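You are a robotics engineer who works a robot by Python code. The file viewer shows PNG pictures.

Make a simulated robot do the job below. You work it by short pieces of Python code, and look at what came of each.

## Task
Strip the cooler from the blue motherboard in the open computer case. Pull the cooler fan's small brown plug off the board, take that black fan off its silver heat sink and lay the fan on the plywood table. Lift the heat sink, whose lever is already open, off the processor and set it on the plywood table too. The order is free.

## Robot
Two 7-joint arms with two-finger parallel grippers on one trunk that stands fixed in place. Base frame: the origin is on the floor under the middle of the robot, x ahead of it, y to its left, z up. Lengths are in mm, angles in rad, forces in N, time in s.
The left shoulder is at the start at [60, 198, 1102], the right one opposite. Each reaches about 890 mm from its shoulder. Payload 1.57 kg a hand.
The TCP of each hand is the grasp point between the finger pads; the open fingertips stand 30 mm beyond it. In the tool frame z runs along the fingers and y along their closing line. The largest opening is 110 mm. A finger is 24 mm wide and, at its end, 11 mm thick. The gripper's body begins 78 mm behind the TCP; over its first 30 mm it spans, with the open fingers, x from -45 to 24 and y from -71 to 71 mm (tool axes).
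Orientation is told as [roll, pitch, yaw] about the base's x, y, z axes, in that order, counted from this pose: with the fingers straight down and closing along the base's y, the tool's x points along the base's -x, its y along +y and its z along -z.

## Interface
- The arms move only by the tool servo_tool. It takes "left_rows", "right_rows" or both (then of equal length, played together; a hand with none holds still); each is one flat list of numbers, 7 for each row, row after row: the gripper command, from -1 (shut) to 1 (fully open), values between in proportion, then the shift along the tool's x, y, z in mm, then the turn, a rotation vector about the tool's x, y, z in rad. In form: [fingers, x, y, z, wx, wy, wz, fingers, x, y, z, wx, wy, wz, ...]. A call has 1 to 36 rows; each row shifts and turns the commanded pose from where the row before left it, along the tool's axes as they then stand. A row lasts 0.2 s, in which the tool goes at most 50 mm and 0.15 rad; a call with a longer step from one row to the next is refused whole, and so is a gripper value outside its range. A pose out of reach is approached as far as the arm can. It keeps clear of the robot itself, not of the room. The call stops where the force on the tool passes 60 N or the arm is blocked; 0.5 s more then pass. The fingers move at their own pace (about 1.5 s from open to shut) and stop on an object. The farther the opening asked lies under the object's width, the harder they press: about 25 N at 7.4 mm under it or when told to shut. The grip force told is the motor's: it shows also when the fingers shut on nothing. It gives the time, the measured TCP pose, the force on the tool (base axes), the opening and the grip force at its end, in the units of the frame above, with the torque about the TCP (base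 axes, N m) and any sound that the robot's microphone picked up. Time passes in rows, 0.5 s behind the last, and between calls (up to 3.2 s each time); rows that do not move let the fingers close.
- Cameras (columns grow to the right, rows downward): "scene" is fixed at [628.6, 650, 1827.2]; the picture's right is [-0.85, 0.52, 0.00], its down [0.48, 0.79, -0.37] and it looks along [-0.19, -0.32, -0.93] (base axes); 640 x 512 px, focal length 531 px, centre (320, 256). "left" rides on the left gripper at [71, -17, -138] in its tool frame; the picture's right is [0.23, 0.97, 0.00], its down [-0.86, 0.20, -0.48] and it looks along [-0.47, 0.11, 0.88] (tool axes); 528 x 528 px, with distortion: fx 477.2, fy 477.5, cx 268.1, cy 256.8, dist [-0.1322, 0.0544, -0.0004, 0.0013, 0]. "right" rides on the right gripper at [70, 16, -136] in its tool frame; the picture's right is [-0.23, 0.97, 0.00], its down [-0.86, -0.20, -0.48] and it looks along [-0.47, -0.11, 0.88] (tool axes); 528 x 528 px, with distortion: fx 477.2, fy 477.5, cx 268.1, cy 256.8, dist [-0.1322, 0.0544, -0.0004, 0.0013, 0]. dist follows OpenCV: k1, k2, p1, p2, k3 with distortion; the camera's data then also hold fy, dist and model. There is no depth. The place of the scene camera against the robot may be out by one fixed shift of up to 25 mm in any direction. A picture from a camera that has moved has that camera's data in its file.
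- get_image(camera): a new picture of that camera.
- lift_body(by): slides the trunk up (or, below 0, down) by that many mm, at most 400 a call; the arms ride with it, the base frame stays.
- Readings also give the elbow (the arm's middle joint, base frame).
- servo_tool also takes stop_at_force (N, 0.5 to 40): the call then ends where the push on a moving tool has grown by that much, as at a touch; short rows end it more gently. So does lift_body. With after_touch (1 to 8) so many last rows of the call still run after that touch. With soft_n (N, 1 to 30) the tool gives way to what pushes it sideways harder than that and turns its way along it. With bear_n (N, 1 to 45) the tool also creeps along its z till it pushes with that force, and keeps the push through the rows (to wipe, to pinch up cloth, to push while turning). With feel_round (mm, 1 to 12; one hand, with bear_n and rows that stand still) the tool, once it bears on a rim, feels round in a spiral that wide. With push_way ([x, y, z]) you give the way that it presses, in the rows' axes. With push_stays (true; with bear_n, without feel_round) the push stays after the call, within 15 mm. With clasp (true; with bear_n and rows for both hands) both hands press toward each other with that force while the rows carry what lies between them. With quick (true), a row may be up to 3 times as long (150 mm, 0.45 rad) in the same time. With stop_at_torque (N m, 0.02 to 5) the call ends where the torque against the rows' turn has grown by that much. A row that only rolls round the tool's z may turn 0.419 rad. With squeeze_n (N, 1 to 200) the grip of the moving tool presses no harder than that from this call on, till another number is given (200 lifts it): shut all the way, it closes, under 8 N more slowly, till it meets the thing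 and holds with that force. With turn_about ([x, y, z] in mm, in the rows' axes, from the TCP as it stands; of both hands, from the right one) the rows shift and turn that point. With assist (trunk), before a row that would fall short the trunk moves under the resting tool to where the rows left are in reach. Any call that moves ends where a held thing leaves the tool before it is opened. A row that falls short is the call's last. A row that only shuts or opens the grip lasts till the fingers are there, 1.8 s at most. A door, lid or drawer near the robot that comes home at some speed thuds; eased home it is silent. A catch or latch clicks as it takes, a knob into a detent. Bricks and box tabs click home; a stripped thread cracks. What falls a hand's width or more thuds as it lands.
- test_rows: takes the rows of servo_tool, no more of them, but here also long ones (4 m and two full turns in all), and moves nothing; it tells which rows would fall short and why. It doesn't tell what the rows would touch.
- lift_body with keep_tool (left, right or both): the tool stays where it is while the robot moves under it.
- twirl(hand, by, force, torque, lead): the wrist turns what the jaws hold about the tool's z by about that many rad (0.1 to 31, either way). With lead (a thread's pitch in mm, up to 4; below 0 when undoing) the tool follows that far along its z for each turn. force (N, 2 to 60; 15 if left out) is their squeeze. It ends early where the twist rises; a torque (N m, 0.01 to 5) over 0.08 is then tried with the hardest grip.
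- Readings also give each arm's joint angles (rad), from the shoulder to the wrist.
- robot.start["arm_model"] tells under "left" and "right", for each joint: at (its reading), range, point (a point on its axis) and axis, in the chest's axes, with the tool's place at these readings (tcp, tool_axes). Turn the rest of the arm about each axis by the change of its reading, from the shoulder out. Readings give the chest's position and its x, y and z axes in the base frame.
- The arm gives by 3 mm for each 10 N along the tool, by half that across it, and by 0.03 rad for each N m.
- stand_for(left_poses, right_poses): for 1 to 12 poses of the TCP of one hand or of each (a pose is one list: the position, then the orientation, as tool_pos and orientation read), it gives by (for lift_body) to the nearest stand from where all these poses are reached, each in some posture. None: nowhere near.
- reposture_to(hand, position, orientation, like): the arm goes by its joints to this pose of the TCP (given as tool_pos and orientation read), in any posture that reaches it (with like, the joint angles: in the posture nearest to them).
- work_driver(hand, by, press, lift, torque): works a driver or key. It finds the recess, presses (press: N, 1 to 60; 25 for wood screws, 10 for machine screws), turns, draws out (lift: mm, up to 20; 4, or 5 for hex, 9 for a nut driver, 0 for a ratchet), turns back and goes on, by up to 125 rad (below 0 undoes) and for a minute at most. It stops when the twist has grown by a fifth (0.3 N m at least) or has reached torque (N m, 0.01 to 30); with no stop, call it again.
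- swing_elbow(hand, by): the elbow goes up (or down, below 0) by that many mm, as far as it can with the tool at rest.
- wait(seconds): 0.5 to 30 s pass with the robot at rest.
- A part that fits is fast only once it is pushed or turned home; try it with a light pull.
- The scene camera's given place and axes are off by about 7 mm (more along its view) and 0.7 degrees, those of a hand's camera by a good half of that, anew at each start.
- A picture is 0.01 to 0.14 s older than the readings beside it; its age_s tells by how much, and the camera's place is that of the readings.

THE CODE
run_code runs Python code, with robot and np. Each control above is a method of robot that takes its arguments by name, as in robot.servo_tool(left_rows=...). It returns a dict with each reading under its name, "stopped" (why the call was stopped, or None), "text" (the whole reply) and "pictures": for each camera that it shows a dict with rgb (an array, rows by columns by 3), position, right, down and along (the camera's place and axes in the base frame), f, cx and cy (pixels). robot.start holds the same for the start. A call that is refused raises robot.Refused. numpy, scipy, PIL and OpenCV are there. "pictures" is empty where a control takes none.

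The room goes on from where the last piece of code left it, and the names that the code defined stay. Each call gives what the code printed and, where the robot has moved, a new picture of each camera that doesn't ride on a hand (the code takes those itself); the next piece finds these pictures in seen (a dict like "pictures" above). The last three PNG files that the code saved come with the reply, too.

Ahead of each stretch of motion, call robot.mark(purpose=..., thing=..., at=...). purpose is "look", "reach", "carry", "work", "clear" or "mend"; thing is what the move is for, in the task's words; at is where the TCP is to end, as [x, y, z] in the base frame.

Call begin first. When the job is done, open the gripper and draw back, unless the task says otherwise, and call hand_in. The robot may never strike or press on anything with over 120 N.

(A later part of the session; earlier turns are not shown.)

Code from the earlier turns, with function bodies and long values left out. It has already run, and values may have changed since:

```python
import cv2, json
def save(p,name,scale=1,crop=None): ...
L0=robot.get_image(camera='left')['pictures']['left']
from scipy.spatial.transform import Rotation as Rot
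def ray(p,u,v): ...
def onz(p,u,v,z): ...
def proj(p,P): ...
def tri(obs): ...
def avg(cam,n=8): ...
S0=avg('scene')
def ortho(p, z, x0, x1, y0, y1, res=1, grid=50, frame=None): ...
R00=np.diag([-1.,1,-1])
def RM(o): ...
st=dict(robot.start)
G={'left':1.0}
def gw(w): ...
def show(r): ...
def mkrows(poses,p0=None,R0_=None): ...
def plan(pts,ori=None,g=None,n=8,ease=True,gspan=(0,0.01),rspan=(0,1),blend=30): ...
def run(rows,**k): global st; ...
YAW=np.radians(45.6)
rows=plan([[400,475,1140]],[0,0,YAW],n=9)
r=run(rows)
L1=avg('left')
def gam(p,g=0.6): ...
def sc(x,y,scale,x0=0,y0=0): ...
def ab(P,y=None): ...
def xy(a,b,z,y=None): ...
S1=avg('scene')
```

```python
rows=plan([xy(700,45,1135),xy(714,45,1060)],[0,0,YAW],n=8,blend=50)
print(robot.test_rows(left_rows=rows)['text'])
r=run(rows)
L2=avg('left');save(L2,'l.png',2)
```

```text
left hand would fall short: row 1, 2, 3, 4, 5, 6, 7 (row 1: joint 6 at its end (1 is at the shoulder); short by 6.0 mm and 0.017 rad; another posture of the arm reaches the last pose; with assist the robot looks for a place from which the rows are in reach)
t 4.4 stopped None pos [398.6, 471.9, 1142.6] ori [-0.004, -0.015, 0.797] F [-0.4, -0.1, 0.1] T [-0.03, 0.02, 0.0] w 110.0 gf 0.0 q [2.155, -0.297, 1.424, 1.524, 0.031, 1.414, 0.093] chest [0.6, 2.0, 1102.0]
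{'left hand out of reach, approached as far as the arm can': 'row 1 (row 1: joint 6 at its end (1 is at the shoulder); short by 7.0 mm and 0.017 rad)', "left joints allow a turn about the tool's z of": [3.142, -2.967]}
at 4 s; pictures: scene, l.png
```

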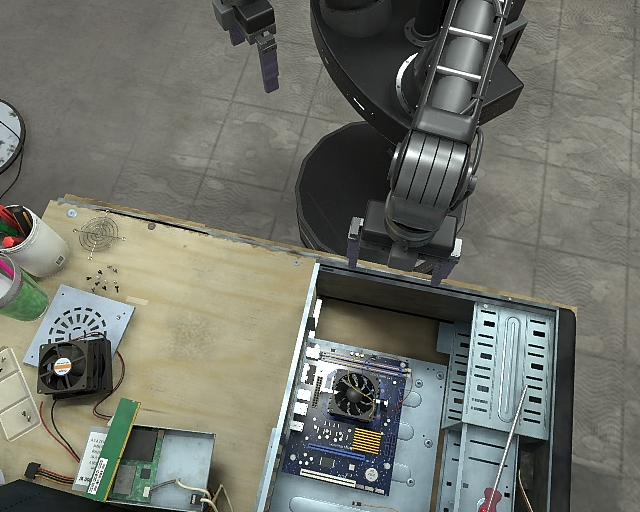

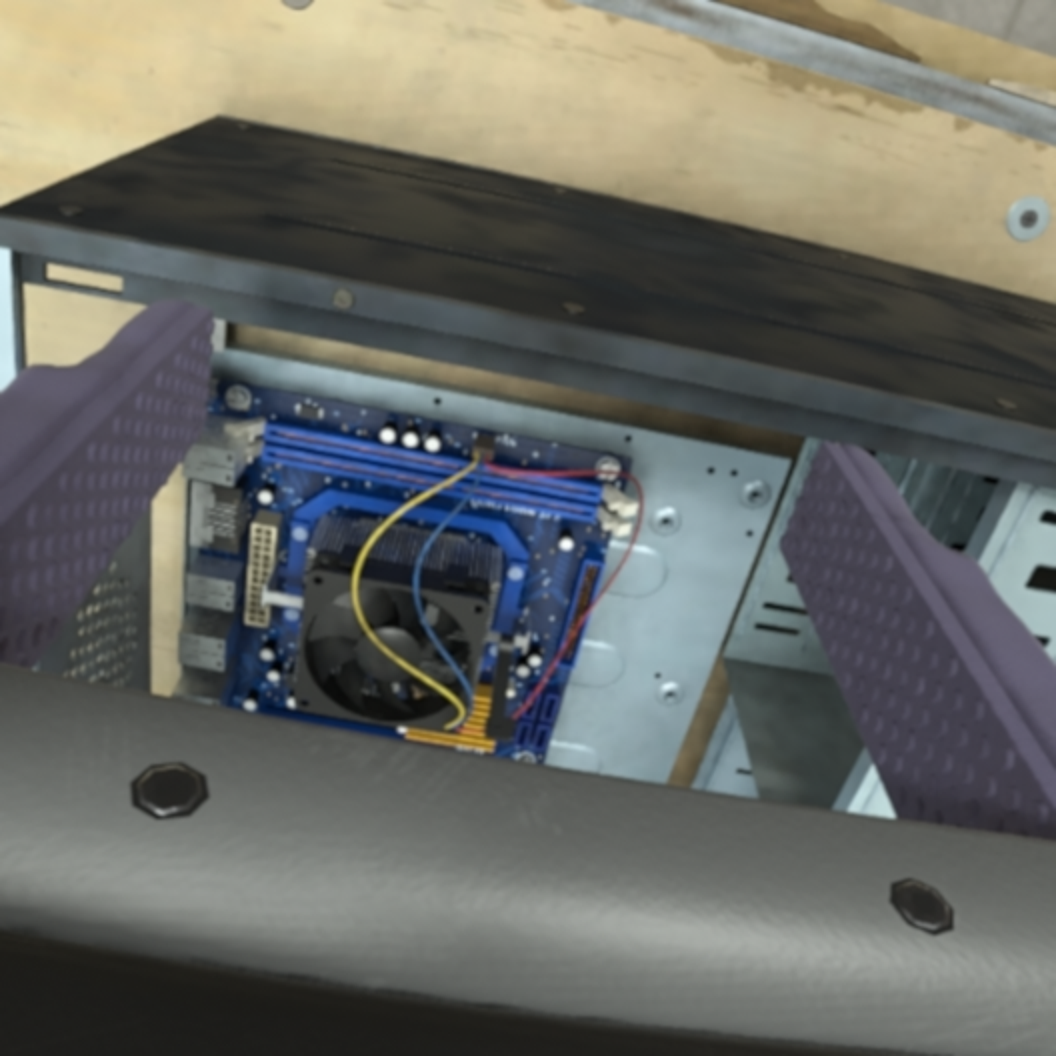

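```python
from scipy.optimize import least_squares, minimize
AM=robot.start['arm_model']['left']
def fk(q,chest):
    R=np.eye(3);t=np.zeros(3);pts=[]
    for i in range(7):
        p=np.array(AM['point'][i]);ax=np.array(AM['axis'][i]);ax=ax/np.linalg.norm(ax)
        pts.append(R@p+t+chest)
        Ri=Rot.from_rotvec(ax*(q[i]-AM['at'][i])).as_matrix()
        t=R@(p-Ri@p)+t;R=R@Ri
    return R@np.array(AM['tcp'])+t+chest,R@np.array(AM['tool_axes']).T,pts
print(fk(st['left_joint angles'],np.array(st['chest position']))[:2],st['left_tool_pos'])
lo,hi=np.array(AM['range']).T
def minj6(P,R,cz,q0=None):
    ch=np.array([.5,2,cz]);q0=np.array(st['left_joint angles']) if q0 is None else q0
    def con(q):
        p,Q,_=fk(q,ch);return np.r_[(p-P)/300,Rot.from_matrix(R.T@Q).as_rotvec()]
    b=list(zip(lo,hi));b[5]=(-2.5,2.5)
    s=minimize(lambda q:q[5],q0,constraints={'type':'eq','fun':con},bounds=b,method='SLSQP')
    return s.x,np.abs(con(s.x)).max()
for cz in (1102,1142):
    for a,b,z in [(700,45,1135),(714,45,1060),(717,45,945),(795,23,985),(795,23,1060),(795,23,1130),(720,0,1130),(720,-80,1140),(700,-80,1200),(700,-80,1250),(720,-200,1140),(720,-200,925),(720,-320,925)]:
        q,e=minj6(xy(a,b,z),RM([0,0,YAW]),cz);print(cz,(a,b,z),[round(x,2) for x in q.tolist()],round(e,4))
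```

```text
(array([ 397. ,  472.3, 1144.2]), array([[-0.7, -0.7,  0. ],
       [-0.7,  0.7,  0. ],
       [-0. , -0. , -1. ]])) [398.6, 471.9, 1142.6]
1102 (700, 45, 1135) [2.25, -0.24, 1.57, 1.48, -0.04, 1.42, 0.15] 0.1745
1102 (714, 45, 1060) [2.25, -0.24, 1.57, 1.5, -0.04, 1.39, 0.14] 0.2606
1102 (717, 45, 945) [2.25, -0.24, 1.57, 1.53, -0.04, 1.36, 0.14] 0.6102
1102 (795, 23, 985) [2.25, -0.24, 1.57, 1.51, -0.03, 1.39, 0.14] 0.5084
1102 (795, 23, 1060) [2.25, -0.24, 1.57, 1.49, -0.03, 1.4, 0.14] 0.4468
1102 (795, 23, 1130) [2.25, -0.24, 1.57, 1.48, -0.03, 1.42, 0.14] 0.447
1102 (720, 0, 1130) [2.25, -0.25, 1.57, 1.48, -0.03, 1.42, 0.15] 0.3211
1102 (720, -80, 1140) [2.25, -0.26, 1.57, 1.48, -0.01, 1.42, 0.15] 0.4998
1102 (700, -80, 1200) [2.25, -0.27, 1.57, 1.46, -0.0, 1.44, 0.15] 0.4491
1102 (700, -80, 1250) [2.25, -0.27, 1.57, 1.45, -0.0, 1.45, 0.15] 0.4496
1102 (720, -200, 1140) [2.25, -0.29, 1.57, 1.48, 0.01, 1.41, 0.15] 0.7604
1102 (720, -200, 925) [2.25, -0.3, 1.57, 1.53, 0.02, 1.35, 0.15] 0.7465
1102 (720, -320, 925) [2.25, -0.34, 1.57, 1.52, 0.07, 1.32, 0.15] 0.9752
1142 (700, 45, 1135) [2.25, -0.24, 1.57, 1.49, -0.04, 1.4, 0.14] 0.1743
1142 (714, 45, 1060) [2.25, -0.24, 1.57, 1.51, -0.04, 1.38, 0.14] 0.3811
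1142 (717, 45, 945) [2.25, -0.24, 1.57, 1.54, -0.04, 1.35, 0.14] 0.7327
1142 (795, 23, 985) [2.25, -0.24, 1.57, 1.51, -0.03, 1.39, 0.14] 0.6349
1142 (795, 23, 1060) [2.25, -0.24, 1.57, 1.5, -0.03, 1.4, 0.14] 0.4467
1142 (795, 23, 1130) [2.25, -0.24, 1.57, 1.49, -0.03, 1.41, 0.14] 0.4468
1142 (720, 0, 1130) [2.25, -0.25, 1.57, 1.49, -0.03, 1.4, 0.15] 0.321
1142 (720, -80, 1140) [2.25, -0.26, 1.57, 1.49, -0.01, 1.41, 0.15] 0.4998
1142 (700, -80, 1200) [2.25, -0.27, 1.57, 1.48, -0.0, 1.42, 0.15] 0.4488
1142 (700, -80, 1250) [2.25, -0.27, 1.57, 1.46, -0.0, 1.44, 0.15] 0.4489
1142 (720, -200, 1140) [2.25, -0.29, 1.57, 1.49, 0.02, 1.4, 0.15] 0.7585
1142 (720, -200, 925) [2.25, -0.3, 1.57, 1.54, 0.03, 1.33, 0.15] 0.8096
1142 (720, -320, 925) [2.25, -0.34, 1.57, 1.53, 0.07, 1.3, 0.15] 0.9689
at 4 s; pictures: none, as the robot has not moved
```

```python
def minj6(P,R,cz,q0=None):
    ch=np.array([.5,2,cz]);q0=np.array([1.8,-.4,1.0,1.5,0,1.3,0]) if q0 is None else q0
    def con(q):
        p,Q,_=fk(q,ch);return np.r_[(p-P),300*Rot.from_matrix(R.T@Q).as_rotvec(),.5*q[5]]
    l=lo.copy();h=hi.copy();h[5]=2.5
    s=least_squares(con,q0,bounds=(l,h))
    return s.x,np.abs(con(s.x)[:6]).max()
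for cz in (1102,1142):
    for a,b,z in [(618,45,1140),(700,45,1135),(714,45,1060),(717,45,945),(795,23,985),(795,23,1060),(795,23,1130),(720,0,1130),(720,-80,1140),(700,-80,1200),(700,-80,1250),(720,-200,1140),(720,-200,925),(720,-320,925)]:
        o=[]
        for q0 in ([1.8,-.4,1.0,1.5,0,1.3,0],[.8,.2,0,1.2,0,1.3,0]):
            q,e=minj6(xy(a,b,z),RM([0,0,YAW]),cz,np.array(q0));o+=[[round(x,2) for x in q.tolist()],round(float(e),1)]
        print(cz,(a,b,z),*o)
```

```text
1102 (618, 45, 1140) [2.23, -0.27, 1.53, 1.51, -0.0, 1.42, 0.12] 0.0 [-0.91, 0.27, -1.61, 1.51, -0.0, 1.42, 0.12] 0.0
1102 (700, 45, 1135) [-0.01, 0.39, -0.78, 1.09, -0.0, 1.54, 0.1] 0.0 [-0.01, 0.39, -0.78, 1.09, -0.0, 1.54, 0.1] 0.0
1102 (714, 45, 1060) [0.1, 0.43, -0.68, 1.22, -0.0, 1.35, 0.1] 0.0 [0.1, 0.43, -0.68, 1.22, -0.0, 1.35, 0.1] 0.0
1102 (717, 45, 945) [0.24, 0.53, -0.55, 1.38, -0.0, 1.07, 0.1] 0.0 [0.24, 0.53, -0.55, 1.38, -0.0, 1.07, 0.1] 0.0
1102 (795, 23, 985) [0.44, 0.81, -0.38, 0.71, -0.0, 1.43, 0.12] 0.0 [0.44, 0.81, -0.38, 0.71, -0.0, 1.43, 0.12] 0.0
1102 (795, 23, 1060) [0.49, 0.92, -0.34, 0.27, -0.0, 1.76, 0.12] 0.0 [0.49, 0.92, -0.34, 0.27, -0.0, 1.76, 0.12] 0.0
1102 (795, 23, 1130) [2.25, -0.24, 1.57, 1.53, -0.04, 1.11, 0.14] 87.3 [0.48, 0.84, -0.17, 0.22, -0.17, 1.85, 0.14] 11.9
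1102 (720, 0, 1130) [2.25, -0.33, 1.57, 1.53, 0.05, 1.23, 0.15] 52.0 [0.09, 0.5, -0.62, 0.92, -0.0, 1.59, 0.18] 0.0
1102 (720, -80, 1140) [0.07, 0.66, -0.52, 0.68, -0.0, 1.7, 0.32] 0.0 [0.07, 0.66, -0.52, 0.68, -0.0, 1.7, 0.32] 0.0
1102 (700, -80, 1200) [2.25, -0.5, 1.57, 1.32, 0.22, 1.43, 0.2] 52.2 [0.08, 0.68, -0.51, 0.45, -0.0, 1.91, 0.33] 0.0
1102 (700, -80, 1250) [2.25, -0.47, 1.57, 1.21, 0.2, 1.53, 0.22] 56.2 [0.21, 0.71, 0.14, 0.22, -0.52, 2.07, 0.4] 11.8
1102 (720, -200, 1140) [2.25, -0.78, 1.57, 1.38, 0.5, 1.28, 0.23] 78.8 [0.14, 0.95, 0.23, 0.22, -0.58, 1.87, 0.57] 14.9
1102 (720, -200, 925) [0.06, 0.96, -0.41, 0.85, -0.0, 1.27, 0.51] 0.0 [0.06, 0.96, -0.41, 0.85, -0.0, 1.27, 0.51] 0.0
1102 (720, -320, 925) [0.14, 1.33, 0.39, 0.22, -0.73, 1.53, 0.73] 20.8 [0.11, 1.32, 0.17, 0.22, -0.52, 1.52, 0.71] 20.8
1142 (618, 45, 1140) [-0.86, 0.27, -1.57, 1.61, -0.0, 1.31, 0.12] 0.0 [-0.86, 0.27, -1.57, 1.61, -0.0, 1.31, 0.12] 0.0
1142 (700, 45, 1135) [-0.02, 0.38, -0.78, 1.22, -0.0, 1.42, 0.1] 0.0 [-0.02, 0.38, -0.78, 1.22, -0.0, 1.42, 0.1] 0.0
1142 (714, 45, 1060) [0.13, 0.45, -0.65, 1.3, -0.0, 1.24, 0.1] 0.0 [0.13, 0.45, -0.65, 1.3, -0.0, 1.24, 0.1] 0.0
1142 (717, 45, 945) [0.3, 0.58, -0.5, 1.41, -0.0, 0.98, 0.1] 0.0 [0.3, 0.58, -0.5, 1.41, -0.0, 0.98, 0.1] 0.0
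1142 (795, 23, 985) [0.45, 0.83, -0.37, 0.79, -0.0, 1.33, 0.12] 0.0 [0.45, 0.83, -0.37, 0.79, -0.0, 1.33, 0.12] 0.0
1142 (795, 23, 1060) [0.44, 0.82, -0.38, 0.6, -0.0, 1.54, 0.12] 0.0 [0.44, 0.82, -0.38, 0.6, -0.0, 1.54, 0.12] 0.0
1142 (795, 23, 1130) [0.62, 0.92, 0.66, 0.22, -0.91, 1.85, 0.21] 4.7 [0.54, 0.89, 0.08, 0.22, -0.38, 1.82, 0.16] 4.7
1142 (720, 0, 1130) [2.25, -0.33, 1.57, 1.62, 0.06, 1.13, 0.14] 54.1 [0.07, 0.49, -0.63, 1.06, -0.0, 1.46, 0.18] 0.0
1142 (720, -80, 1140) [0.04, 0.62, -0.55, 0.87, -0.0, 1.56, 0.32] 0.0 [0.04, 0.62, -0.55, 0.87, -0.0, 1.56, 0.32] 0.0
1142 (700, -80, 1200) [-0.02, 0.58, -0.59, 0.78, -0.0, 1.7, 0.33] 0.0 [-0.02, 0.58, -0.59, 0.78, -0.0, 1.7, 0.33] 0.0
1142 (700, -80, 1250) [2.25, -0.49, 1.57, 1.3, 0.21, 1.45, 0.2] 52.8 [0.17, 0.77, -0.34, 0.23, -0.09, 2.03, 0.34] 0.6
1142 (720, -200, 1140) [2.25, -0.83, 1.57, 1.46, 0.56, 1.21, 0.2] 78.0 [0.15, 1.0, 0.09, 0.22, -0.44, 1.83, 0.56] 6.2
1142 (720, -200, 925) [0.09, 1.01, -0.4, 0.88, -0.0, 1.19, 0.51] 0.0 [0.09, 1.01, -0.4, 0.88, -0.0, 1.19, 0.51] 0.0
1142 (720, -320, 925) [0.17, 1.39, 0.47, 0.22, -0.81, 1.48, 0.74] 19.3 [0.13, 1.38, 0.17, 0.22, -0.52, 1.46, 0.71] 19.3
at 4 s; pictures: none, as the robot has not moved
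```

```python
def ori_of(R): return [float(x) for x in Rot.from_matrix(R@R00).as_euler('xyz')]
qa=np.array(st['left_joint angles'])
for tgt,pit in [((700,45,1135),-0.06),((712,45,1130),-0.08),((714,45,1090),0)]:
    qb,e=minj6(xy(*tgt),RM([0,pit,YAW]),1141,np.array([0,.4,-.7,1.2,0,1.3,0]))
    print(tgt,np.round(qb,2).tolist(),e)
    for t in np.linspace(0,1,9):
        p,Q,pts=fk(qa+(qb-qa)*t,np.array([.5,2,1141]))
        print(round(t,2),ab(p),np.round(ori_of(Q),2).tolist(),pts[3])
print(robot.stand_for(left_poses=[list(xy(*p))+[0,0,YAW-np.pi/2] for p in [(717,45,945),(795,23,985),(795,23,1010),(650,0,1150),(690,-215,925),(600,-215,925)]])['text'])
```

```text
(700, 45, 1135) [-0.14, 0.35, -0.9, 1.3, -0.0, 1.33, 0.1] 0.001636676489046302
0.0 [ 615.1   46.9 1183.2] [-0.0, -0.02, 0.8] [ 136.2  252.9 1437.2]
0.12 [ 623.6   65.5 1213.8] [-0.1, -0.09, 0.83] [ 105.7  267.  1440.6]
0.25 [ 633.8   83.3 1221.8] [-0.19, -0.11, 0.87] [  86.6  289.1 1437.1]
0.38 [ 646.5   94.6 1210.4] [-0.26, -0.1, 0.89] [  81.6  313.5 1429. ]
0.5 [ 659.9   96.5 1185.9] [-0.29, -0.06, 0.9] [  90.5  334.5 1419. ]
0.62 [ 672.    89.8 1157.3] [-0.27, -0.02, 0.89] [ 110.8  346.9 1409.5]
0.75 [ 682.    77.3 1133.7] [-0.21, 0.0, 0.86] [ 137.9  347.  1402.9]
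0.88 [ 691.1   62.  1123.8] [-0.11, -0.01, 0.83] [ 166.1  333.2 1400.3]
1.0 [ 700.   45. 1135.] [-0.0, -0.06, 0.8] [ 189.4  305.9 1402.3]
(712, 45, 1130) [-0.08, 0.37, -0.84, 1.27, -0.0, 1.31, 0.1] 0.0016543026304917303
0.0 [ 615.1   46.9 1183.2] [-0.0, -0.02, 0.8] [ 136.2  252.9 1437.2]
0.12 [ 625.2   65.9 1213.9] [-0.1, -0.09, 0.83] [ 105.9  267.8 1440.4]
0.25 [ 636.9   84.2 1222.2] [-0.2, -0.12, 0.87] [  87.1  290.5 1436.7]
0.38 [ 651.1   96.1 1210.9] [-0.26, -0.11, 0.9] [  82.4  315.4 1428.2]
0.5 [ 666.1   98.6 1186.2] [-0.29, -0.07, 0.9] [  91.6  336.9 1417.7]
0.62 [ 679.7   92.2 1156.9] [-0.27, -0.04, 0.9] [ 112.4  349.8 1407.6]
0.75 [ 691.3   79.5 1132.1] [-0.21, -0.02, 0.87] [ 140.3  350.6 1400.1]
0.88 [ 701.7   63.4 1120.6] [-0.12, -0.03, 0.84] [ 169.8  337.4 1396.6]
1.0 [ 712.   45. 1130.] [-0.0, -0.08, 0.8] [ 195.   310.5 1397.5]
(714, 45, 1090) [0.1, 0.43, -0.67, 1.24, -0.0, 1.32, 0.1] 0.0016944297961596058
0.0 [ 615.1   46.9 1183.2] [-0.0, -0.02, 0.8] [ 136.2  252.9 1437.2]
0.12 [ 626.2   66.8 1211.9] [-0.11, -0.09, 0.84] [ 106.5  270.6 1439.6]
0.25 [ 639.    85.8 1218.1] [-0.2, -0.11, 0.87] [  88.5  295.3 1435. ]
0.38 [ 653.9   98.3 1204.4] [-0.27, -0.09, 0.9] [  84.6  322.  1425.3]
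0.5 [ 669.3  101.2 1176.7] [-0.3, -0.05, 0.91] [  94.8  345.3 1413. ]
0.62 [ 682.9   94.7 1143. ] [-0.28, -0.0, 0.9] [ 117.   360.3 1400.5]
0.75 [ 694.    81.6 1111.9] [-0.22, 0.03, 0.88] [ 147.3  363.3 1389.9]
0.88 [ 703.7   64.6 1091.7] [-0.12, 0.03, 0.84] [ 180.7  352.4 1382.7]
1.0 [ 714.   45. 1090.] [-0.0, -0.0, 0.8] [ 211.7  327.3 1379.7]
by: None
at 4 s; pictures: scene
```

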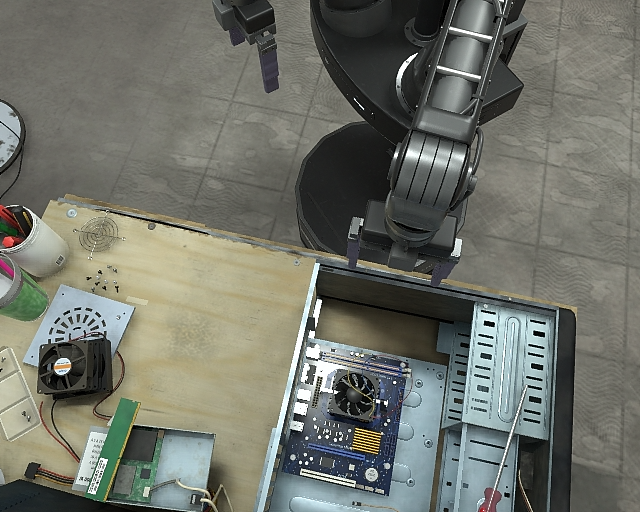

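```python
def lean(yaw,l,dirn=None):
    # fingers lean by l toward horizontal direction dirn (angle)
    dirn=YAW if dirn is None else dirn
    ax=np.array([np.sin(dirn),-np.cos(dirn),0])
    return ori_of(Rot.from_rotvec(ax*l).as_matrix()@RM([0,0,yaw]))
print(RM(lean(YAW,.2))[:,2].tolist())
for p in [(714,45,1090),(717,45,945),(795,23,960),(795,23,985),(795,23,1010),(650,0,1150),(690,-215,925),(600,-215,925)]:
    o=[]
    for yaw in (YAW,YAW-np.pi/2):
        for l in (0,.1):
            o.append(robot.stand_for(left_poses=[[float(x) for x in xy(*p)]+lean(yaw,l)])['text'])
    print(p,o)
```

```text
[0.1390016476416273, 0.14194380913400317, -0.9800665778412416]
(714, 45, 1090) ['by: None', 'by: 0.0', 'by: None', 'by: 0.0']
(717, 45, 945) ['by: 0.0', 'by: 0.0', 'by: 0.0', 'by: 0.0']
(795, 23, 960) ['by: None', 'by: 0.0', 'by: None', 'by: 0.0']
(795, 23, 985) ['by: None', 'by: 0.0', 'by: None', 'by: 0.0']
(795, 23, 1010) ['by: None', 'by: 0.0', 'by: None', 'by: 0.0']
(650, 0, 1150) ['by: None', 'by: 0.0', 'by: None', 'by: 0.0']
(690, -215, 925) ['by: 0.0', 'by: 0.0', 'by: 0.0', 'by: 0.0']
(600, -215, 925) ['by: 0.0', 'by: 0.0', 'by: 0.0', 'by: 0.0']
at 4 s; pictures: scene
```

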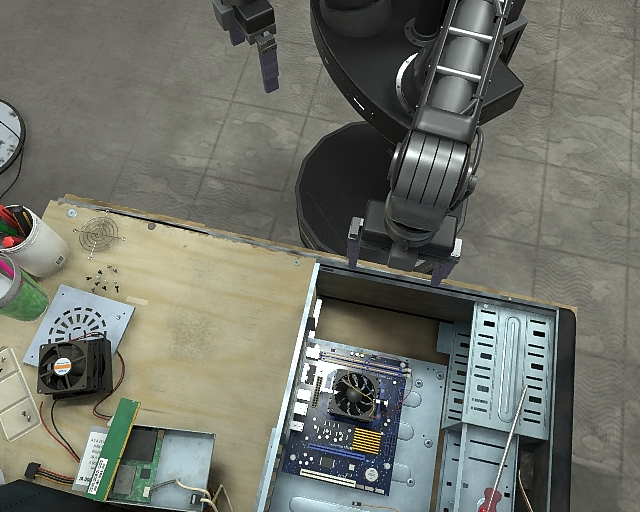

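```python
Y2=YAW-np.pi/2
tp=xy(714,45,1138);to=lean(Y2,.08)
qb,e=minj6(tp,RM(to),1141,np.array([0,.4,-.7,1.2,0,1.3,-1.4]));print(qb.tolist(),e)
for t in np.linspace(0,1,11):
    p,Q,pts=fk(qa+(qb-qa)*t,np.array([.5,2,1141]))
    print(round(t,2),ab(p),ab(p+Q@[0,62,30]),ab(p+Q@[0,-62,30]))
assert e<1
robot.mark(purpose='reach',thing="cooler fan's small brown plug",at=[float(x) for x in xy(717,45,947)])
st=robot.lift_body(by=39);show(st)
st=robot.reposture_to(hand='left',position=[float(x) for x in tp],orientation=to,like=[float(x) for x in qb]);show(st)
L3=avg('left');save(L3,'l.png',2)
```

```text
[-0.06704300812813722, 0.3736502379917361, -0.8330400375572252, 1.2390408791902996, -9.892408360027128e-05, 1.3351720988748808, -1.472238305308858] 0.0017014152792931946
0.0 [ 615.1   46.9 1183.2] [ 615.5  108.8 1153. ] [ 615.7  -15.2 1153.4]
0.1 [ 623.3   62.  1210.5] [ 634.   120.9 1176.4] [ 617.6   -1.7 1185. ]
0.2 [ 632.1   77.7 1223.4] [ 652.4  132.4 1186.8] [ 619.3   13.8 1201.2]
0.3 [ 642.7   90.7 1222.5] [ 671.4  140.5 1184.5] [ 622.2   28.1 1202.5]
0.4 [ 654.6   98.6 1210.4] [ 690.8  142.9 1172. ] [ 626.    38.9 1191.3]
0.5 [ 666.8  100.3 1190.7] [ 709.6  138.6 1152.8] [ 630.1   45.3 1171.3]
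0.6 [ 678.2   95.9 1167.9] [ 727.   127.9 1131.3] [ 633.7   47.8 1147. ]
0.7 [ 688.4   87.  1146.9] [ 742.3  112.1 1112.2] [ 636.9   47.9 1123.3]
0.8 [ 697.4   75.  1132.2] [ 755.8   92.5 1100.2] [ 640.5   47.1 1105.1]
0.9 [ 705.9   60.9 1128. ] [ 767.8   70.  1099.3] [ 646.2   46.3 1097. ]
1.0 [ 714.   45. 1138.] [ 778.2   45.  1113.1] [ 654.6   45.  1103.1]
t 5.6 stopped None pos [398.4, 471.7, 1180.8] ori [-0.004, -0.015, 0.797] F [-0.5, 0.7, 0.5] T [-0.01, 0.01, -0.02] w 110.0 gf 0.1 q [2.159, -0.295, 1.429, 1.524, 0.031, 1.414, 0.096] chest [2.3, 1.1, 1141.3]
t 9.6 stopped None pos [467.9, 540.7, 1137.4] ori [0.075, -0.002, -0.775] F [-0.6, 0.5, -0.5] T [0.02, 0.01, -0.06] w 110.0 gf 0.1 q [-0.044, 0.356, -0.792, 1.243, -0.024, 1.339, -1.461] chest [2.5, 1.3, 1141.6]
at 10 s; pictures: scene, l.png
```

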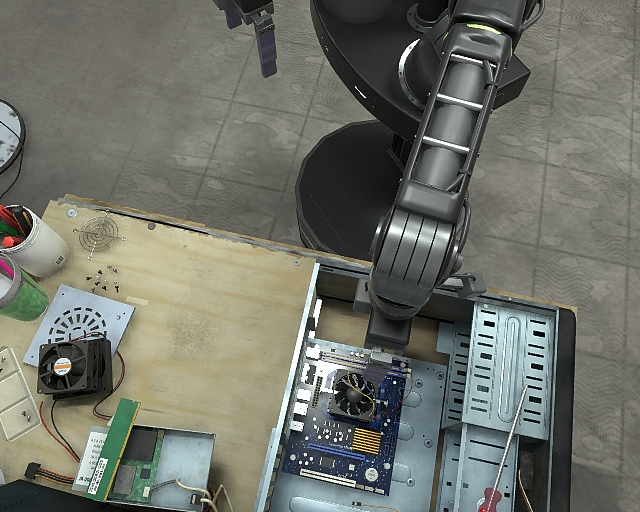

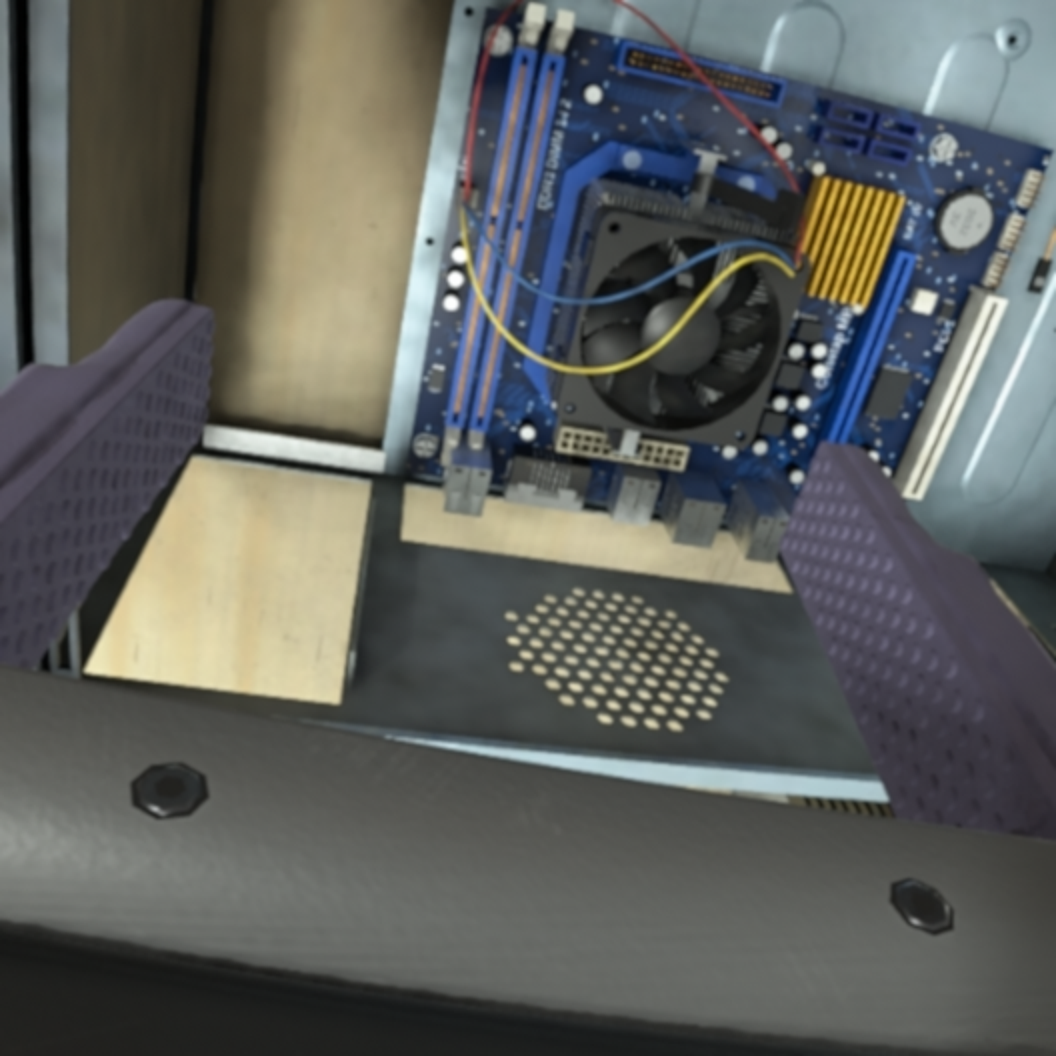

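```python
save(gam(L3,.65),'l.png',6,(205,50,425,240))
for nm,a,b in [('cap1',(451,302),(390,432)),('cap3',(459,256),(435,440)),('cap r',(593,94),(569,541)),('cap l',(527,433),(267,493)),('screw',(500,41),(611,465)),('screw2',(425,445),(239,393)),('hole',(469,11),(632,435)),('hole2',(429,241),(440,397)),('fanhole1',(614,228),(481,606)),('fanhole2',(570,408),(320,577)),('fanhole3',(741,436),(305,701)),('pin',(632,159),(518,571)),('plug',(468,198),(486,452))]:
    P,e=tri([(L3,*sc(*a,2)),(L1,*sc(*b,2))]);print(nm,ab(P),e)
S3=avg('scene');save(gam(S3),'s.png',5,(320,230,510,430))
```

```text
cap1 [705.2  10.3 942.2] [array([1.9, 6.4]), array([ 5.7, -2.1])]
cap3 [704.6  27.7 942.6] [array([1.9, 6. ]), array([ 5.3, -1.8])]
cap r [737.1  89.8 942. ] [array([1.8, 6.9]), array([ 5.3, -1.6])]
cap l [743.3 -34.7 941.8] [array([1.6, 5.6]), array([ 5.1, -2.2])]
screw [704.1  98.9 932.8] [array([1.9, 6.5]), array([ 5.1, -1.3])]
screw2 [706.4 -51.5 933.1] [array([1.7, 5.7]), array([ 5.6, -2.2])]
hole [692.5 105.3 925.1] [array([2. , 6.9]), array([ 5.4, -1.3])]
hole2 [693.8  26.2 925.1] [array([1.9, 6.2]), array([ 5.5, -1.8])]
fanhole1 [746.5  57.  986.2] [array([1.9, 6.8]), array([ 5.3, -2. ])]
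fanhole2 [747.9  -3.5 985.8] [array([1.8, 6.1]), array([ 5.3, -2.4])]
fanhole3 [808.9  -2.5 984.9] [array([1.8, 6.5]), array([ 5.3, -2.8])]
pin [755.2  72.5 943.2] [array([1.8, 6.8]), array([ 5.3, -1.8])]
plug [703.7  48.2 945.3] [array([2. , 6.7]), array([ 5.7, -1.8])]
at 10 s; pictures: l.png, s.png
```

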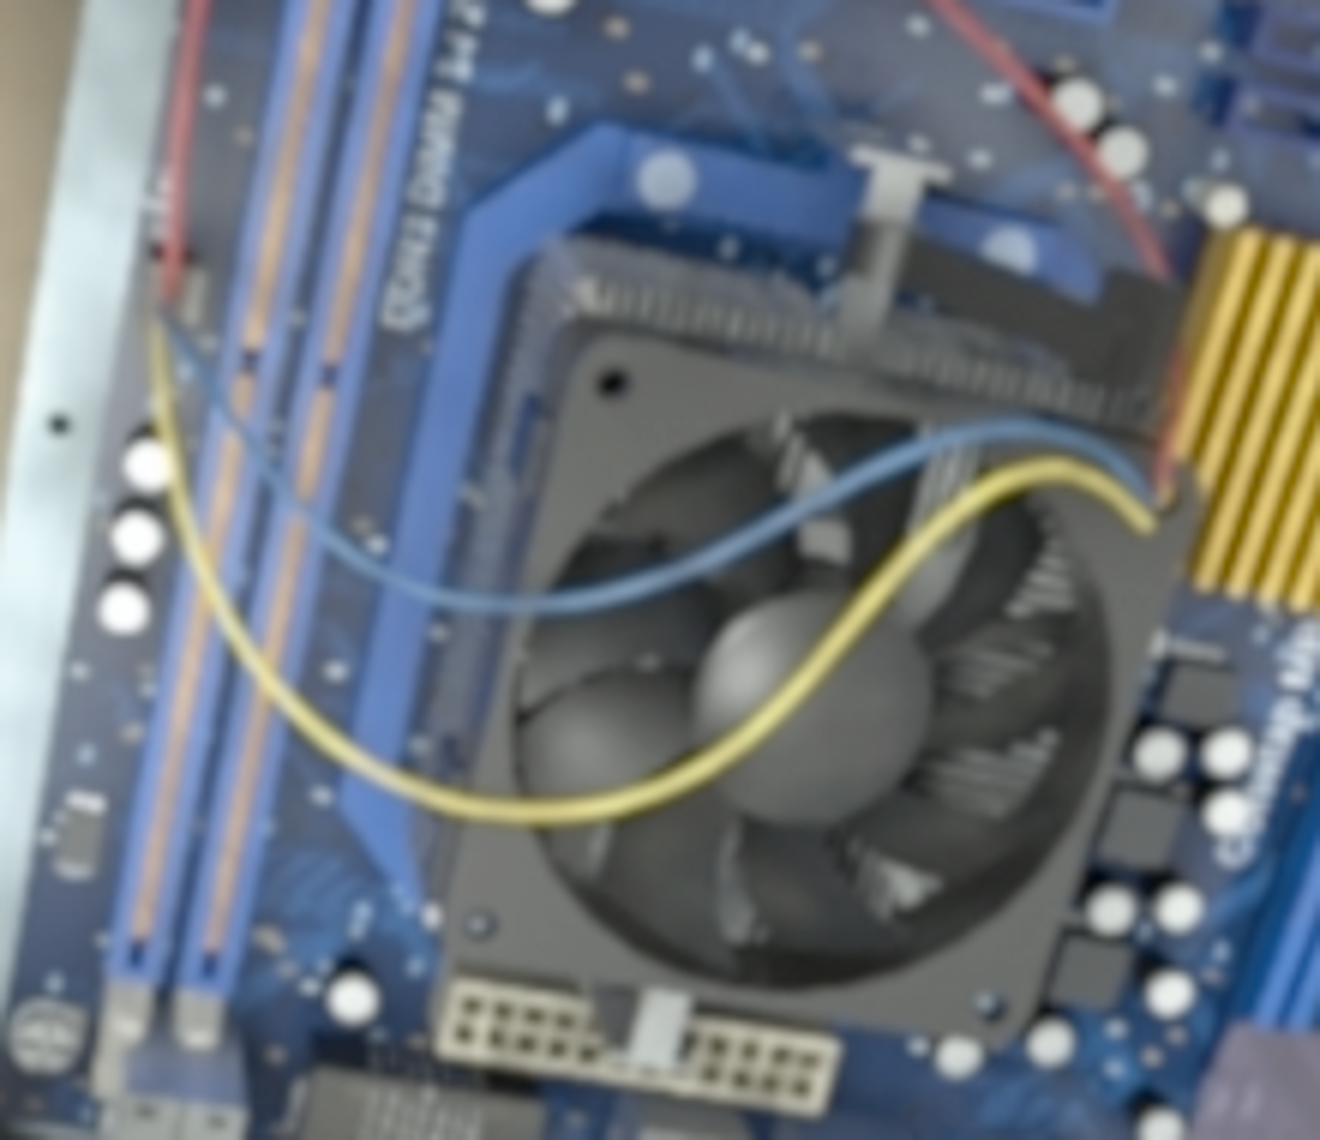

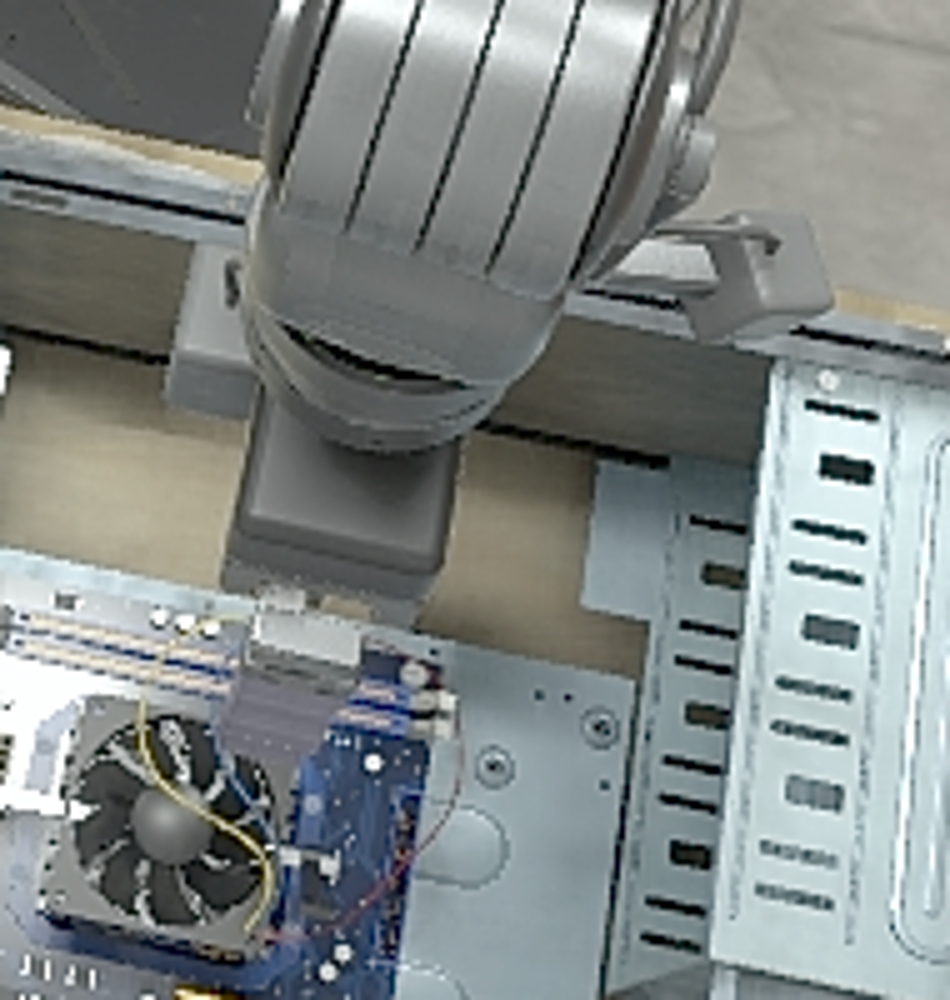

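```python
L3['tcp']=np.array(st['left_tool_pos']);L3['R']=RM(st['left_orientation'])
def camR(p): return np.array([p['right'],p['down'],p['along']]).T
Rc_nom=L3['R'].T@camR(L3);tc_nom=L3['R'].T@(L3['position']-L3['tcp'])
print(np.round(Rc_nom,4).tolist(),tc_nom)
R_=RM(robot.start['left_orientation']);print(np.round(R_.T@camR(L0),4).tolist(),R_.T@(L0['position']-robot.start['left_tool_pos']))
im=cv2.resize(gam(L0,.8),None,fx=4,fy=4,interpolation=cv2.INTER_CUBIC)
im2=cv2.resize(gam(L3,.8),None,fx=4,fy=4,interpolation=cv2.INTER_CUBIC)
for y in (-55,55):
    for x in (-12,0,12):
        for z in (30,0):
            u=proj(L3,L3['tcp']+L3['R']@[x,y,z]);print(x,y,z,u)
            for I in (im,im2):cv2.circle(I,tuple(int(v) for v in (u+.5)*4-.5),3,(255,0,0),-1)
save(np.vstack([np.hstack([I[500:1200,0:600],I[760:1460,1400:2000]]) for I in (im,im2)]),'l.png')
```

```text
[[0.2267, -0.8546, -0.4673], [0.974, 0.1987, 0.1091], [-0.0003, -0.4798, 0.8774]] [  71.   -17.4 -138. ]
[[0.2283, -0.8559, -0.4641], [0.9736, 0.1995, 0.111], [-0.0024, -0.4772, 0.8788]] [  70.9  -18.9 -139.1]
-12 -55 30 [124.7 212.4]
-12 -55 0 [101.1 248.5]
0 -55 30 [127.6 183.8]
0 -55 0 [103.4 216.1]
12 -55 30 [130.8 153.4]
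12 -55 0 [106.1 181.4]
-12 55 30 [394.  268.3]
-12 55 0 [413.2 310.4]
0 55 30 [404.4 242.9]
0 55 0 [426.  282.5]
12 55 30 [415.3 216. ]
12 55 0 [439.4 252.5]
at 10 s; pictures: l.png
```

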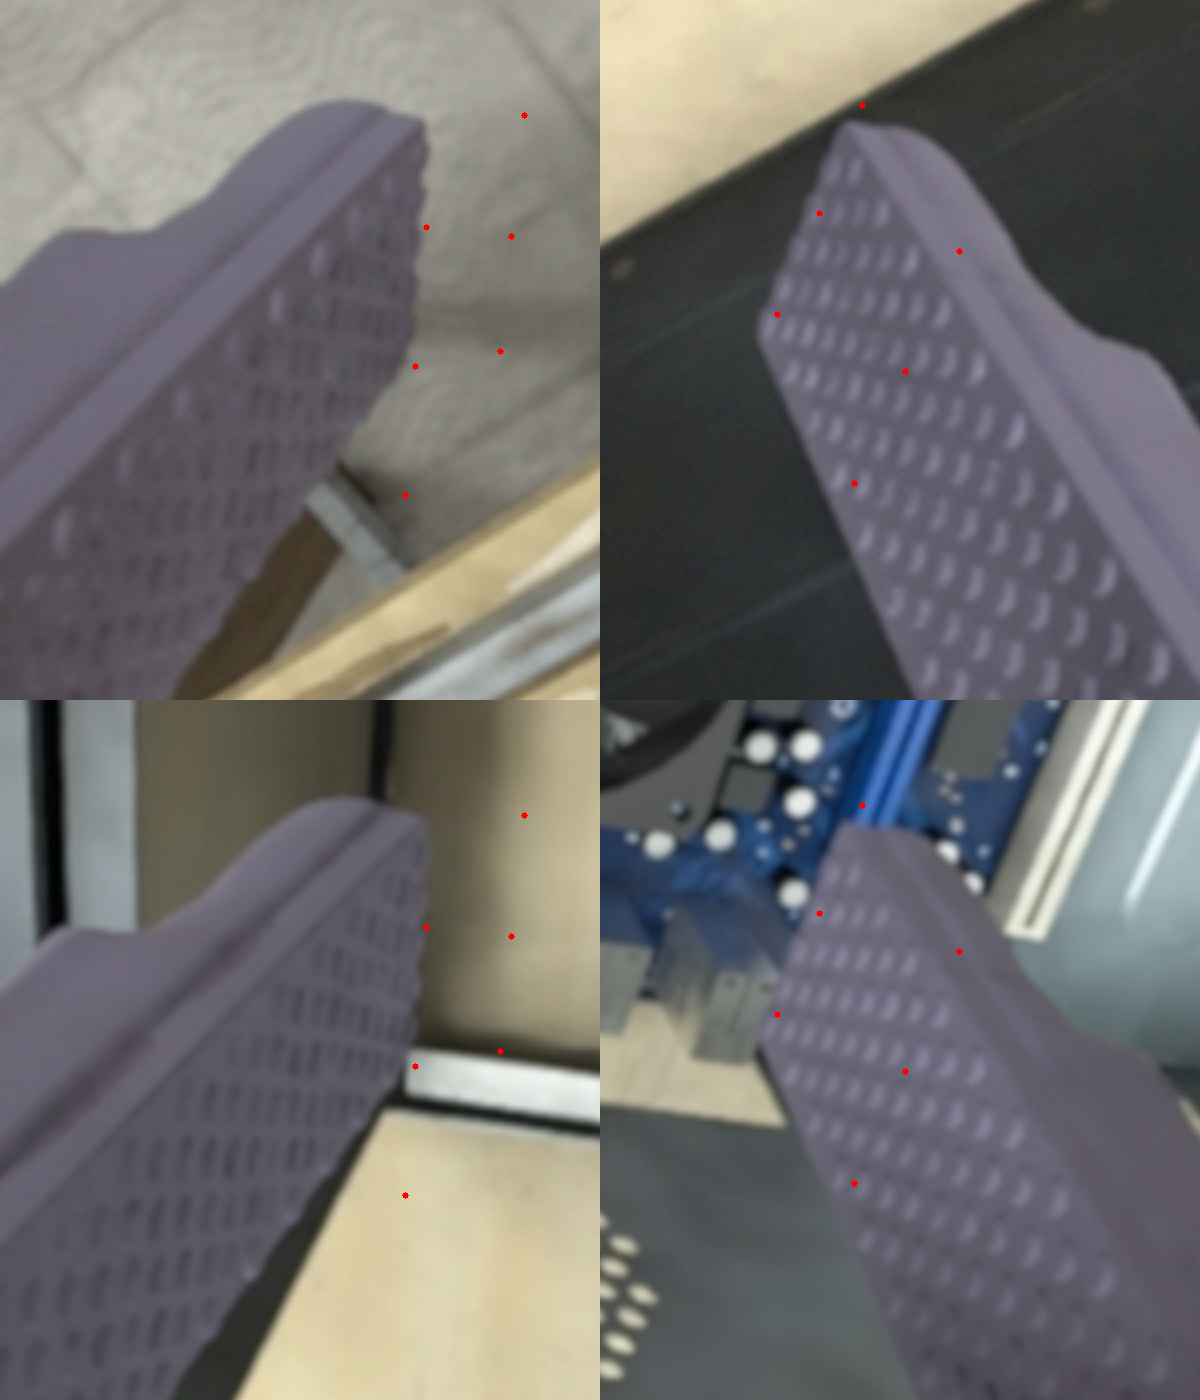

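```python
def refine(p,u,v,sign=1,r=4):
    g=p['rgb'].astype(float).min(2) if sign>0 else -p['rgb'].astype(float).mean(2)
    for _ in range(4):
        w=cv2.getRectSubPix(g.astype(np.float32),(2*r+1,2*r+1),(float(u),float(v)))
        Y,X=np.mgrid[-r:r+1,-r:r+1];m=X**2+Y**2<=r*r+1
        th=(w[m].max()+np.percentile(w[m],20))/2;w=np.clip(w-th,0,None)*m
        u+=(w*X).sum()/w.sum();v+=(w*Y).sum()/w.sum()
    return u,v
V={'S':S0,'L0':L0,'L1':L1,'L3':L3};OB={}
def add(n,v,uv,sign=0,r=4,s=.5):
    if sign: uv=refine(V[v],*uv,sign,r)
    OB.setdefault(n,{})[v]=(np.array(uv,float),s)
for nm,a,b,c,sg,r_ in [('cap1',(451,302),(390,432),(318,133),1,5),('cap2',(456,279),(413,436),(371,143),1,5),('cap r',(593,94),(569,541),(745,425),1,6),('cap l',(527,433),(267,493),None,1,6),('screw2',(425,445),(239,393),None,0,4),('hole',(469,11),(632,435),(869,204),-1,4),('hole2',(429,241),(440,397),(419,110),-1,4),('fanhole1',(614,228),(481,606),(571,390),-1,4),('fanhole2',(570.5,408),(320,577),(198,320),0,4),('fanhole3',(740.5,436),(305,701),None,0,4),('pin',(632,159),(518,571),(625,508),1,6),('pin2',(819,168),(513.5,692),(625,933),1,4)]:
    add(nm,'L3',sc(*a,2),sg,r_);add(nm,'L1',sc(*b,2),sg,r_)
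    if c: add(nm,'S',sc(*c,10,320,340))
add('standoff','L3',sc(1012,39,2));add('standoff','L1',sc(673,691,2),s=1);add('standoff','S',sc(505,727,3,260,200))
add('corner','L0',sc(350,474,1.5),s=1);add('corner','L1',sc(221,110,2),s=1)
add('dscrew','L0',sc(335,401,1.5),s=1);add('dscrew','L1',sc(301,-10,2),s=1.5)
add('lscrew','L0',sc(233,455,1.5));add('lscrew','S',sc(890,277,3,0,170))
add('plug','L3',sc(174,295,6,205,50),s=1.5);add('plug','L1',sc(665,172,5,110,190),s=1.5)
FO=[] # finger observations: (side, xsign, width, uv)
FO+= [(-1,1,110,sc(428,122,4,0,125)),(-1,-1,110,sc(413,355,4,0,125)),(1,1,110,sc(245,121,4,350,190)),(1,-1,110,sc(157,330,4,350,190))]
def mod(p,dt,dw,local=True):
    q=dict(p);C=Rot.from_matrix(camR(p)).as_matrix()
    q['position']=p['position']+C@dt;C=C@Rot.from_rotvec(dw).as_matrix()
    q['right'],q['down'],q['along']=C.T;return q
TC=dict(L3);TC['position']=np.array([71,-17.3,-138.]);TC['right'],TC['down'],TC['along']=Rot.from_matrix(Rc_nom).as_matrix().T
def BA(verbose=True):
    global C,PT,TCc,fpar
    names=[n for n in OB if len(OB[n])>1];hv=[v for v in V if v[0]=='L']
    X0=np.array([tri([(V[v],*o[0]) for v,o in OB[n].items()])[0] for n in names])
    def cams(x):
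        c={v:mod(V[v],x[6:9],x[9:12]) for v in V if v[0]=='S'}
        for i,v in enumerate(hv):
            e=x[15+6*i:21+6*i];c[v]=mod(V[v],x[:3]+e[:3],x[3:6]+e[3:])
        return c
    k=15+6*len(hv)
    sig=np.r_[[2.5]*3,[.005]*3,[15]*3,[.01]*3,[3,1,2],([.6]*3+[.002]*3)*len(hv)]
    def res(x):
        c=cams(x);X=x[k:].reshape(-1,3);r=[x[:k]/sig]
        for n,P in zip(names,X):
            for v,(uv,s) in OB[n].items(): r.append((proj(c[v],P)-uv)/s)
        tc=mod(TC,x[:3],x[3:6])
        for sd,xs,w,uv in FO: r.append((proj(tc,[xs*(12+x[13]),sd*(w/2+x[12]),30+x[14]])-uv)/1.5)
        return np.concatenate(r)
    s=least_squares(res,np.r_[np.zeros(k),X0.ravel()],x_scale='jac')
    x=s.x;C=cams(x);PT=dict(zip(names,x[k:].reshape(-1,3)));TCc=mod(TC,x[:3],x[3:6]);fpar=x[12:15]
    print('cost',s.cost,len(s.fun)-len(x),'mount',x[:3],x[3:6]*1000,'scene',x[6:9],x[9:12]*1000,'finger',x[12:15])
    for i,v in enumerate(hv): print(v,x[15+6*i:18+6*i],x[18+6*i:21+6*i]*1000)
    if verbose:
        for n in names: print(n,ab(PT[n]),{v:np.round(proj(C[v],PT[n])-o[0],1).tolist() for v,o in OB[n].items()})
    print('finger res',s.fun[-2*len(FO):]*1.5)
BA()
```

```text
cost 2098.7329251116016 45 mount [  2.  -10.4  -4. ] [-53.4  14.6  -7.6] scene [-16.5  21.1 -19.6] [47.1 25.  42.7] finger [ 4.4  0.3 -1. ]
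L0 [ 0.7 -0.1 -0. ] [ 0.3  3.2 -0.2]
L1 [-0.9 -0.1 -0. ] [-5.4 -4.5 11.1]
L3 [-0.3 -0.3 -0.2] [ -3.5   2.2 -13.4]
cap1 [708.5  13.4 962.1] {'L3': [-0.8, -0.3], 'L1': [-0.1, 0.4], 'S': [-0.3, 1.0]}
cap2 [708.3  22.  962.2] {'L3': [-0.6, -0.2], 'L1': [-0.0, 0.4], 'S': [-0.5, 0.8]}
cap r [738.1  90.3 964.3] {'L3': [1.9, 0.6], 'L1': [0.2, -1.3], 'S': [0.7, -2.7]}
cap l [747.2 -30.1 960.7] {'L3': [-0.1, -0.2], 'L1': [-0.2, 0.1]}
screw2 [711.5 -47.  951.5] {'L3': [-0.6, -1.7], 'L1': [-1.5, 0.9]}
hole [695.4 103.9 949.7] {'L3': [0.9, -1.2], 'L1': [-0.9, 0.1], 'S': [-1.9, -2.4]}
hole2 [697.7  28.9 948. ] {'L3': [-0.9, -0.9], 'L1': [-0.5, 0.8], 'S': [-1.0, 0.8]}
fanhole1 [ 748.2   59.7 1001.4] {'L3': [1.6, 2.3], 'L1': [2.1, -2.0], 'S': [1.2, -1.1]}
fanhole2 [ 751.1    0.1 1000. ] {'L3': [-0.1, 1.5], 'L1': [1.3, -0.7], 'S': [0.7, 1.1]}
fanhole3 [ 809.8    2.4 1002.1] {'L3': [1.1, 3.3], 'L1': [3.4, -2.4]}
pin [755.6  74.1 964.8] {'L3': [2.0, 1.3], 'L1': [0.7, -1.8], 'S': [1.6, -2.2]}
pin2 [818.9  85.9 963.2] {'L3': [3.7, 2.8], 'L1': [0.8, -4.4], 'S': [3.8, -3.1]}
standoff [840.  142.5 989.5] {'L3': [-7.8, -7.1], 'L1': [-22.7, 44.0], 'S': [-4.7, 7.0]}
corner [613.8 -67.7 926.3] {'L0': [1.0, -0.1], 'L1': [-0.6, -0.4]}
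dscrew [569.5 -48.2 916.1] {'L0': [2.2, -0.3], 'L1': [-2.9, -1.9]}
lscrew [ 553.6 -110.2  945. ] {'L0': [-0.4, 0.1], 'S': [0.6, 0.5]}
plug [706.7  49.7 962.8] {'L3': [-0.1, -0.2], 'L1': [-0.2, 0.1]}
finger res [ 1.2 -1.3  0.2 -0.6  0.4  1.7 -0.2  0.1]
at 10 s; pictures: none, as the robot has not moved
```

```python
del OB['standoff']['L3']
add('standoff3','L3',sc(1012,39,2),s=1);add('standoff3','S',sc(452,844,3,260,200))
BA()
```

```text
cost 7.794029595434238 44 mount [ 3.9 -0.8  2.6] [-0.8  5.9  2.4] scene [ -2.6  -9.9 -19.5] [ 1.1 -1.8 -0.7] finger [ 2.3 -0.2 -1.3]
L0 [-0.  0.  0.] [-0.1 -0.1  0.1]
L1 [ 0.2 -0.1  0.2] [0.4 1.  0.2]
L3 [-0.   0.3 -0.1] [-0.9 -0.1 -0.1]
cap1 [709.6  12.5 933.8] {'L3': [0.0, 0.0], 'L1': [-0.0, -0.0], 'S': [0.1, -0.0]}
cap2 [709.4  21.5 933.9] {'L3': [-0.0, 0.0], 'L1': [0.0, 0.0], 'S': [-0.0, 0.0]}
cap r [742.   93.4 934.2] {'L3': [-0.0, 0.0], 'L1': [-0.1, -0.0], 'S': [0.3, 0.1]}
cap l [748.5 -32.8 934.1] {'L3': [0.0, 0.1], 'L1': [0.1, -0.1]}
screw2 [711.  -50.2 924.2] {'L3': [0.0, 0.0], 'L1': [0.0, -0.0]}
hole [696.6 109.  916.6] {'L3': [-0.1, -0.0], 'L1': [-0.0, 0.0], 'S': [-0.1, 0.1]}
hole2 [698.3  28.8 916.3] {'L3': [-0.1, -0.0], 'L1': [0.0, 0.1], 'S': [-0.2, 0.2]}
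fanhole1 [751.1  60.1 979.5] {'L3': [-0.1, 0.1], 'L1': [0.1, 0.0], 'S': [-0.1, 0.1]}
fanhole2 [753.   -1.2 978.7] {'L3': [0.1, -0.3], 'L1': [-0.2, 0.1], 'S': [-0.1, -0.3]}
fanhole3 [813.8   0.2 979.4] {'L3': [0.1, 0.3], 'L1': [0.4, -0.2]}
pin [760.2  76.  935.2] {'L3': [0.1, 0.1], 'L1': [0.0, -0.1], 'S': [0.2, -0.0]}
pin2 [827.1  88.2 933. ] {'L3': [-0.0, -0.1], 'L1': [-0.2, 0.1], 'S': [-0.1, -0.0]}
standoff [822.7 166.9 916.3] {'L1': [-0.1, -0.0], 'S': [0.0, -0.0]}
corner [608.1 -72.4 904.3] {'L0': [-0.8, 0.2], 'L1': [0.5, 0.3]}
dscrew [561.2 -50.2 900.2] {'L0': [0.4, -0.1], 'L1': [-0.6, -0.4]}
lscrew [ 556.6 -125.6  904.7] {'L0': [0.1, -0.0], 'S': [-0.1, -0.1]}
plug [708.   50.8 934.1] {'L3': [-0.1, -0.2], 'L1': [-0.2, 0.1]}
standoff3 [888.2 147.9 917.5] {'L3': [-0.0, 0.0], 'S': [0.0, 0.0]}
finger res [ 0.6 -0.7 -0.4  0.1 -0.5  0.2  0.5 -0.2]
at 10 s; pictures: none, as the robot has not moved
```

```python
YAW=np.radians(46.9);Y2=YAW-np.pi/2
def sharp(a,s=1.3,k=1.5):
    a=(a['rgb'] if isinstance(a,dict) else a).astype(np.float32)
    return np.clip(a+k*(a-cv2.GaussianBlur(a,(0,0),s)),0,255).astype(np.uint8)
def zoom(a,x0,y0,w,h,s): return cv2.resize(a[y0:y0+h,x0:x0+w],None,fx=s,fy=s,interpolation=cv2.INTER_CUBIC)
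save(np.vstack([np.hstack([zoom(gam(sharp(L1)),210,200,60,50,12),zoom(gam(sharp(L2)),210,200,60,50,12)]),np.hstack([zoom(gam(sharp(L3)),215,75,60,50,12),zoom(gam(S0),358,345,30,25,24)])]),'l.png')
for n in PT: print(n,ab(PT[n]))
save(np.hstack([ortho(C[v],931,680,780,-70,110,.2,10,((0,0),YAW)) for v in ('L1','L3','S')]),'o.png')
```

```text
cap1 [709.7  -3.6 933.8]
cap2 [709.7   5.4 933.9]
cap r [743.9  76.6 934.2]
cap l [747.6 -49.7 934.1]
screw2 [709.7 -66.3 924.2]
hole [698.9  93.2 916.6]
hole2 [698.8  13.  916.3]
fanhole1 [752.3  43.  979.5]
fanhole2 [752.8 -18.3 978.7]
fanhole3 [813.6 -18.3 979.4]
pin [761.7  58.7 935.2]
pin2 [828.8  69.4 933. ]
standoff [826.2 148.1 916.3]
corner [606.3 -86.2 904.3]
dscrew [559.9 -62.9 900.2]
lscrew [ 553.6 -138.2  904.7]
plug [709.   34.7 934.1]
standoff3 [891.4 127.7 917.5]
at 10 s; pictures: l.png, o.png
```

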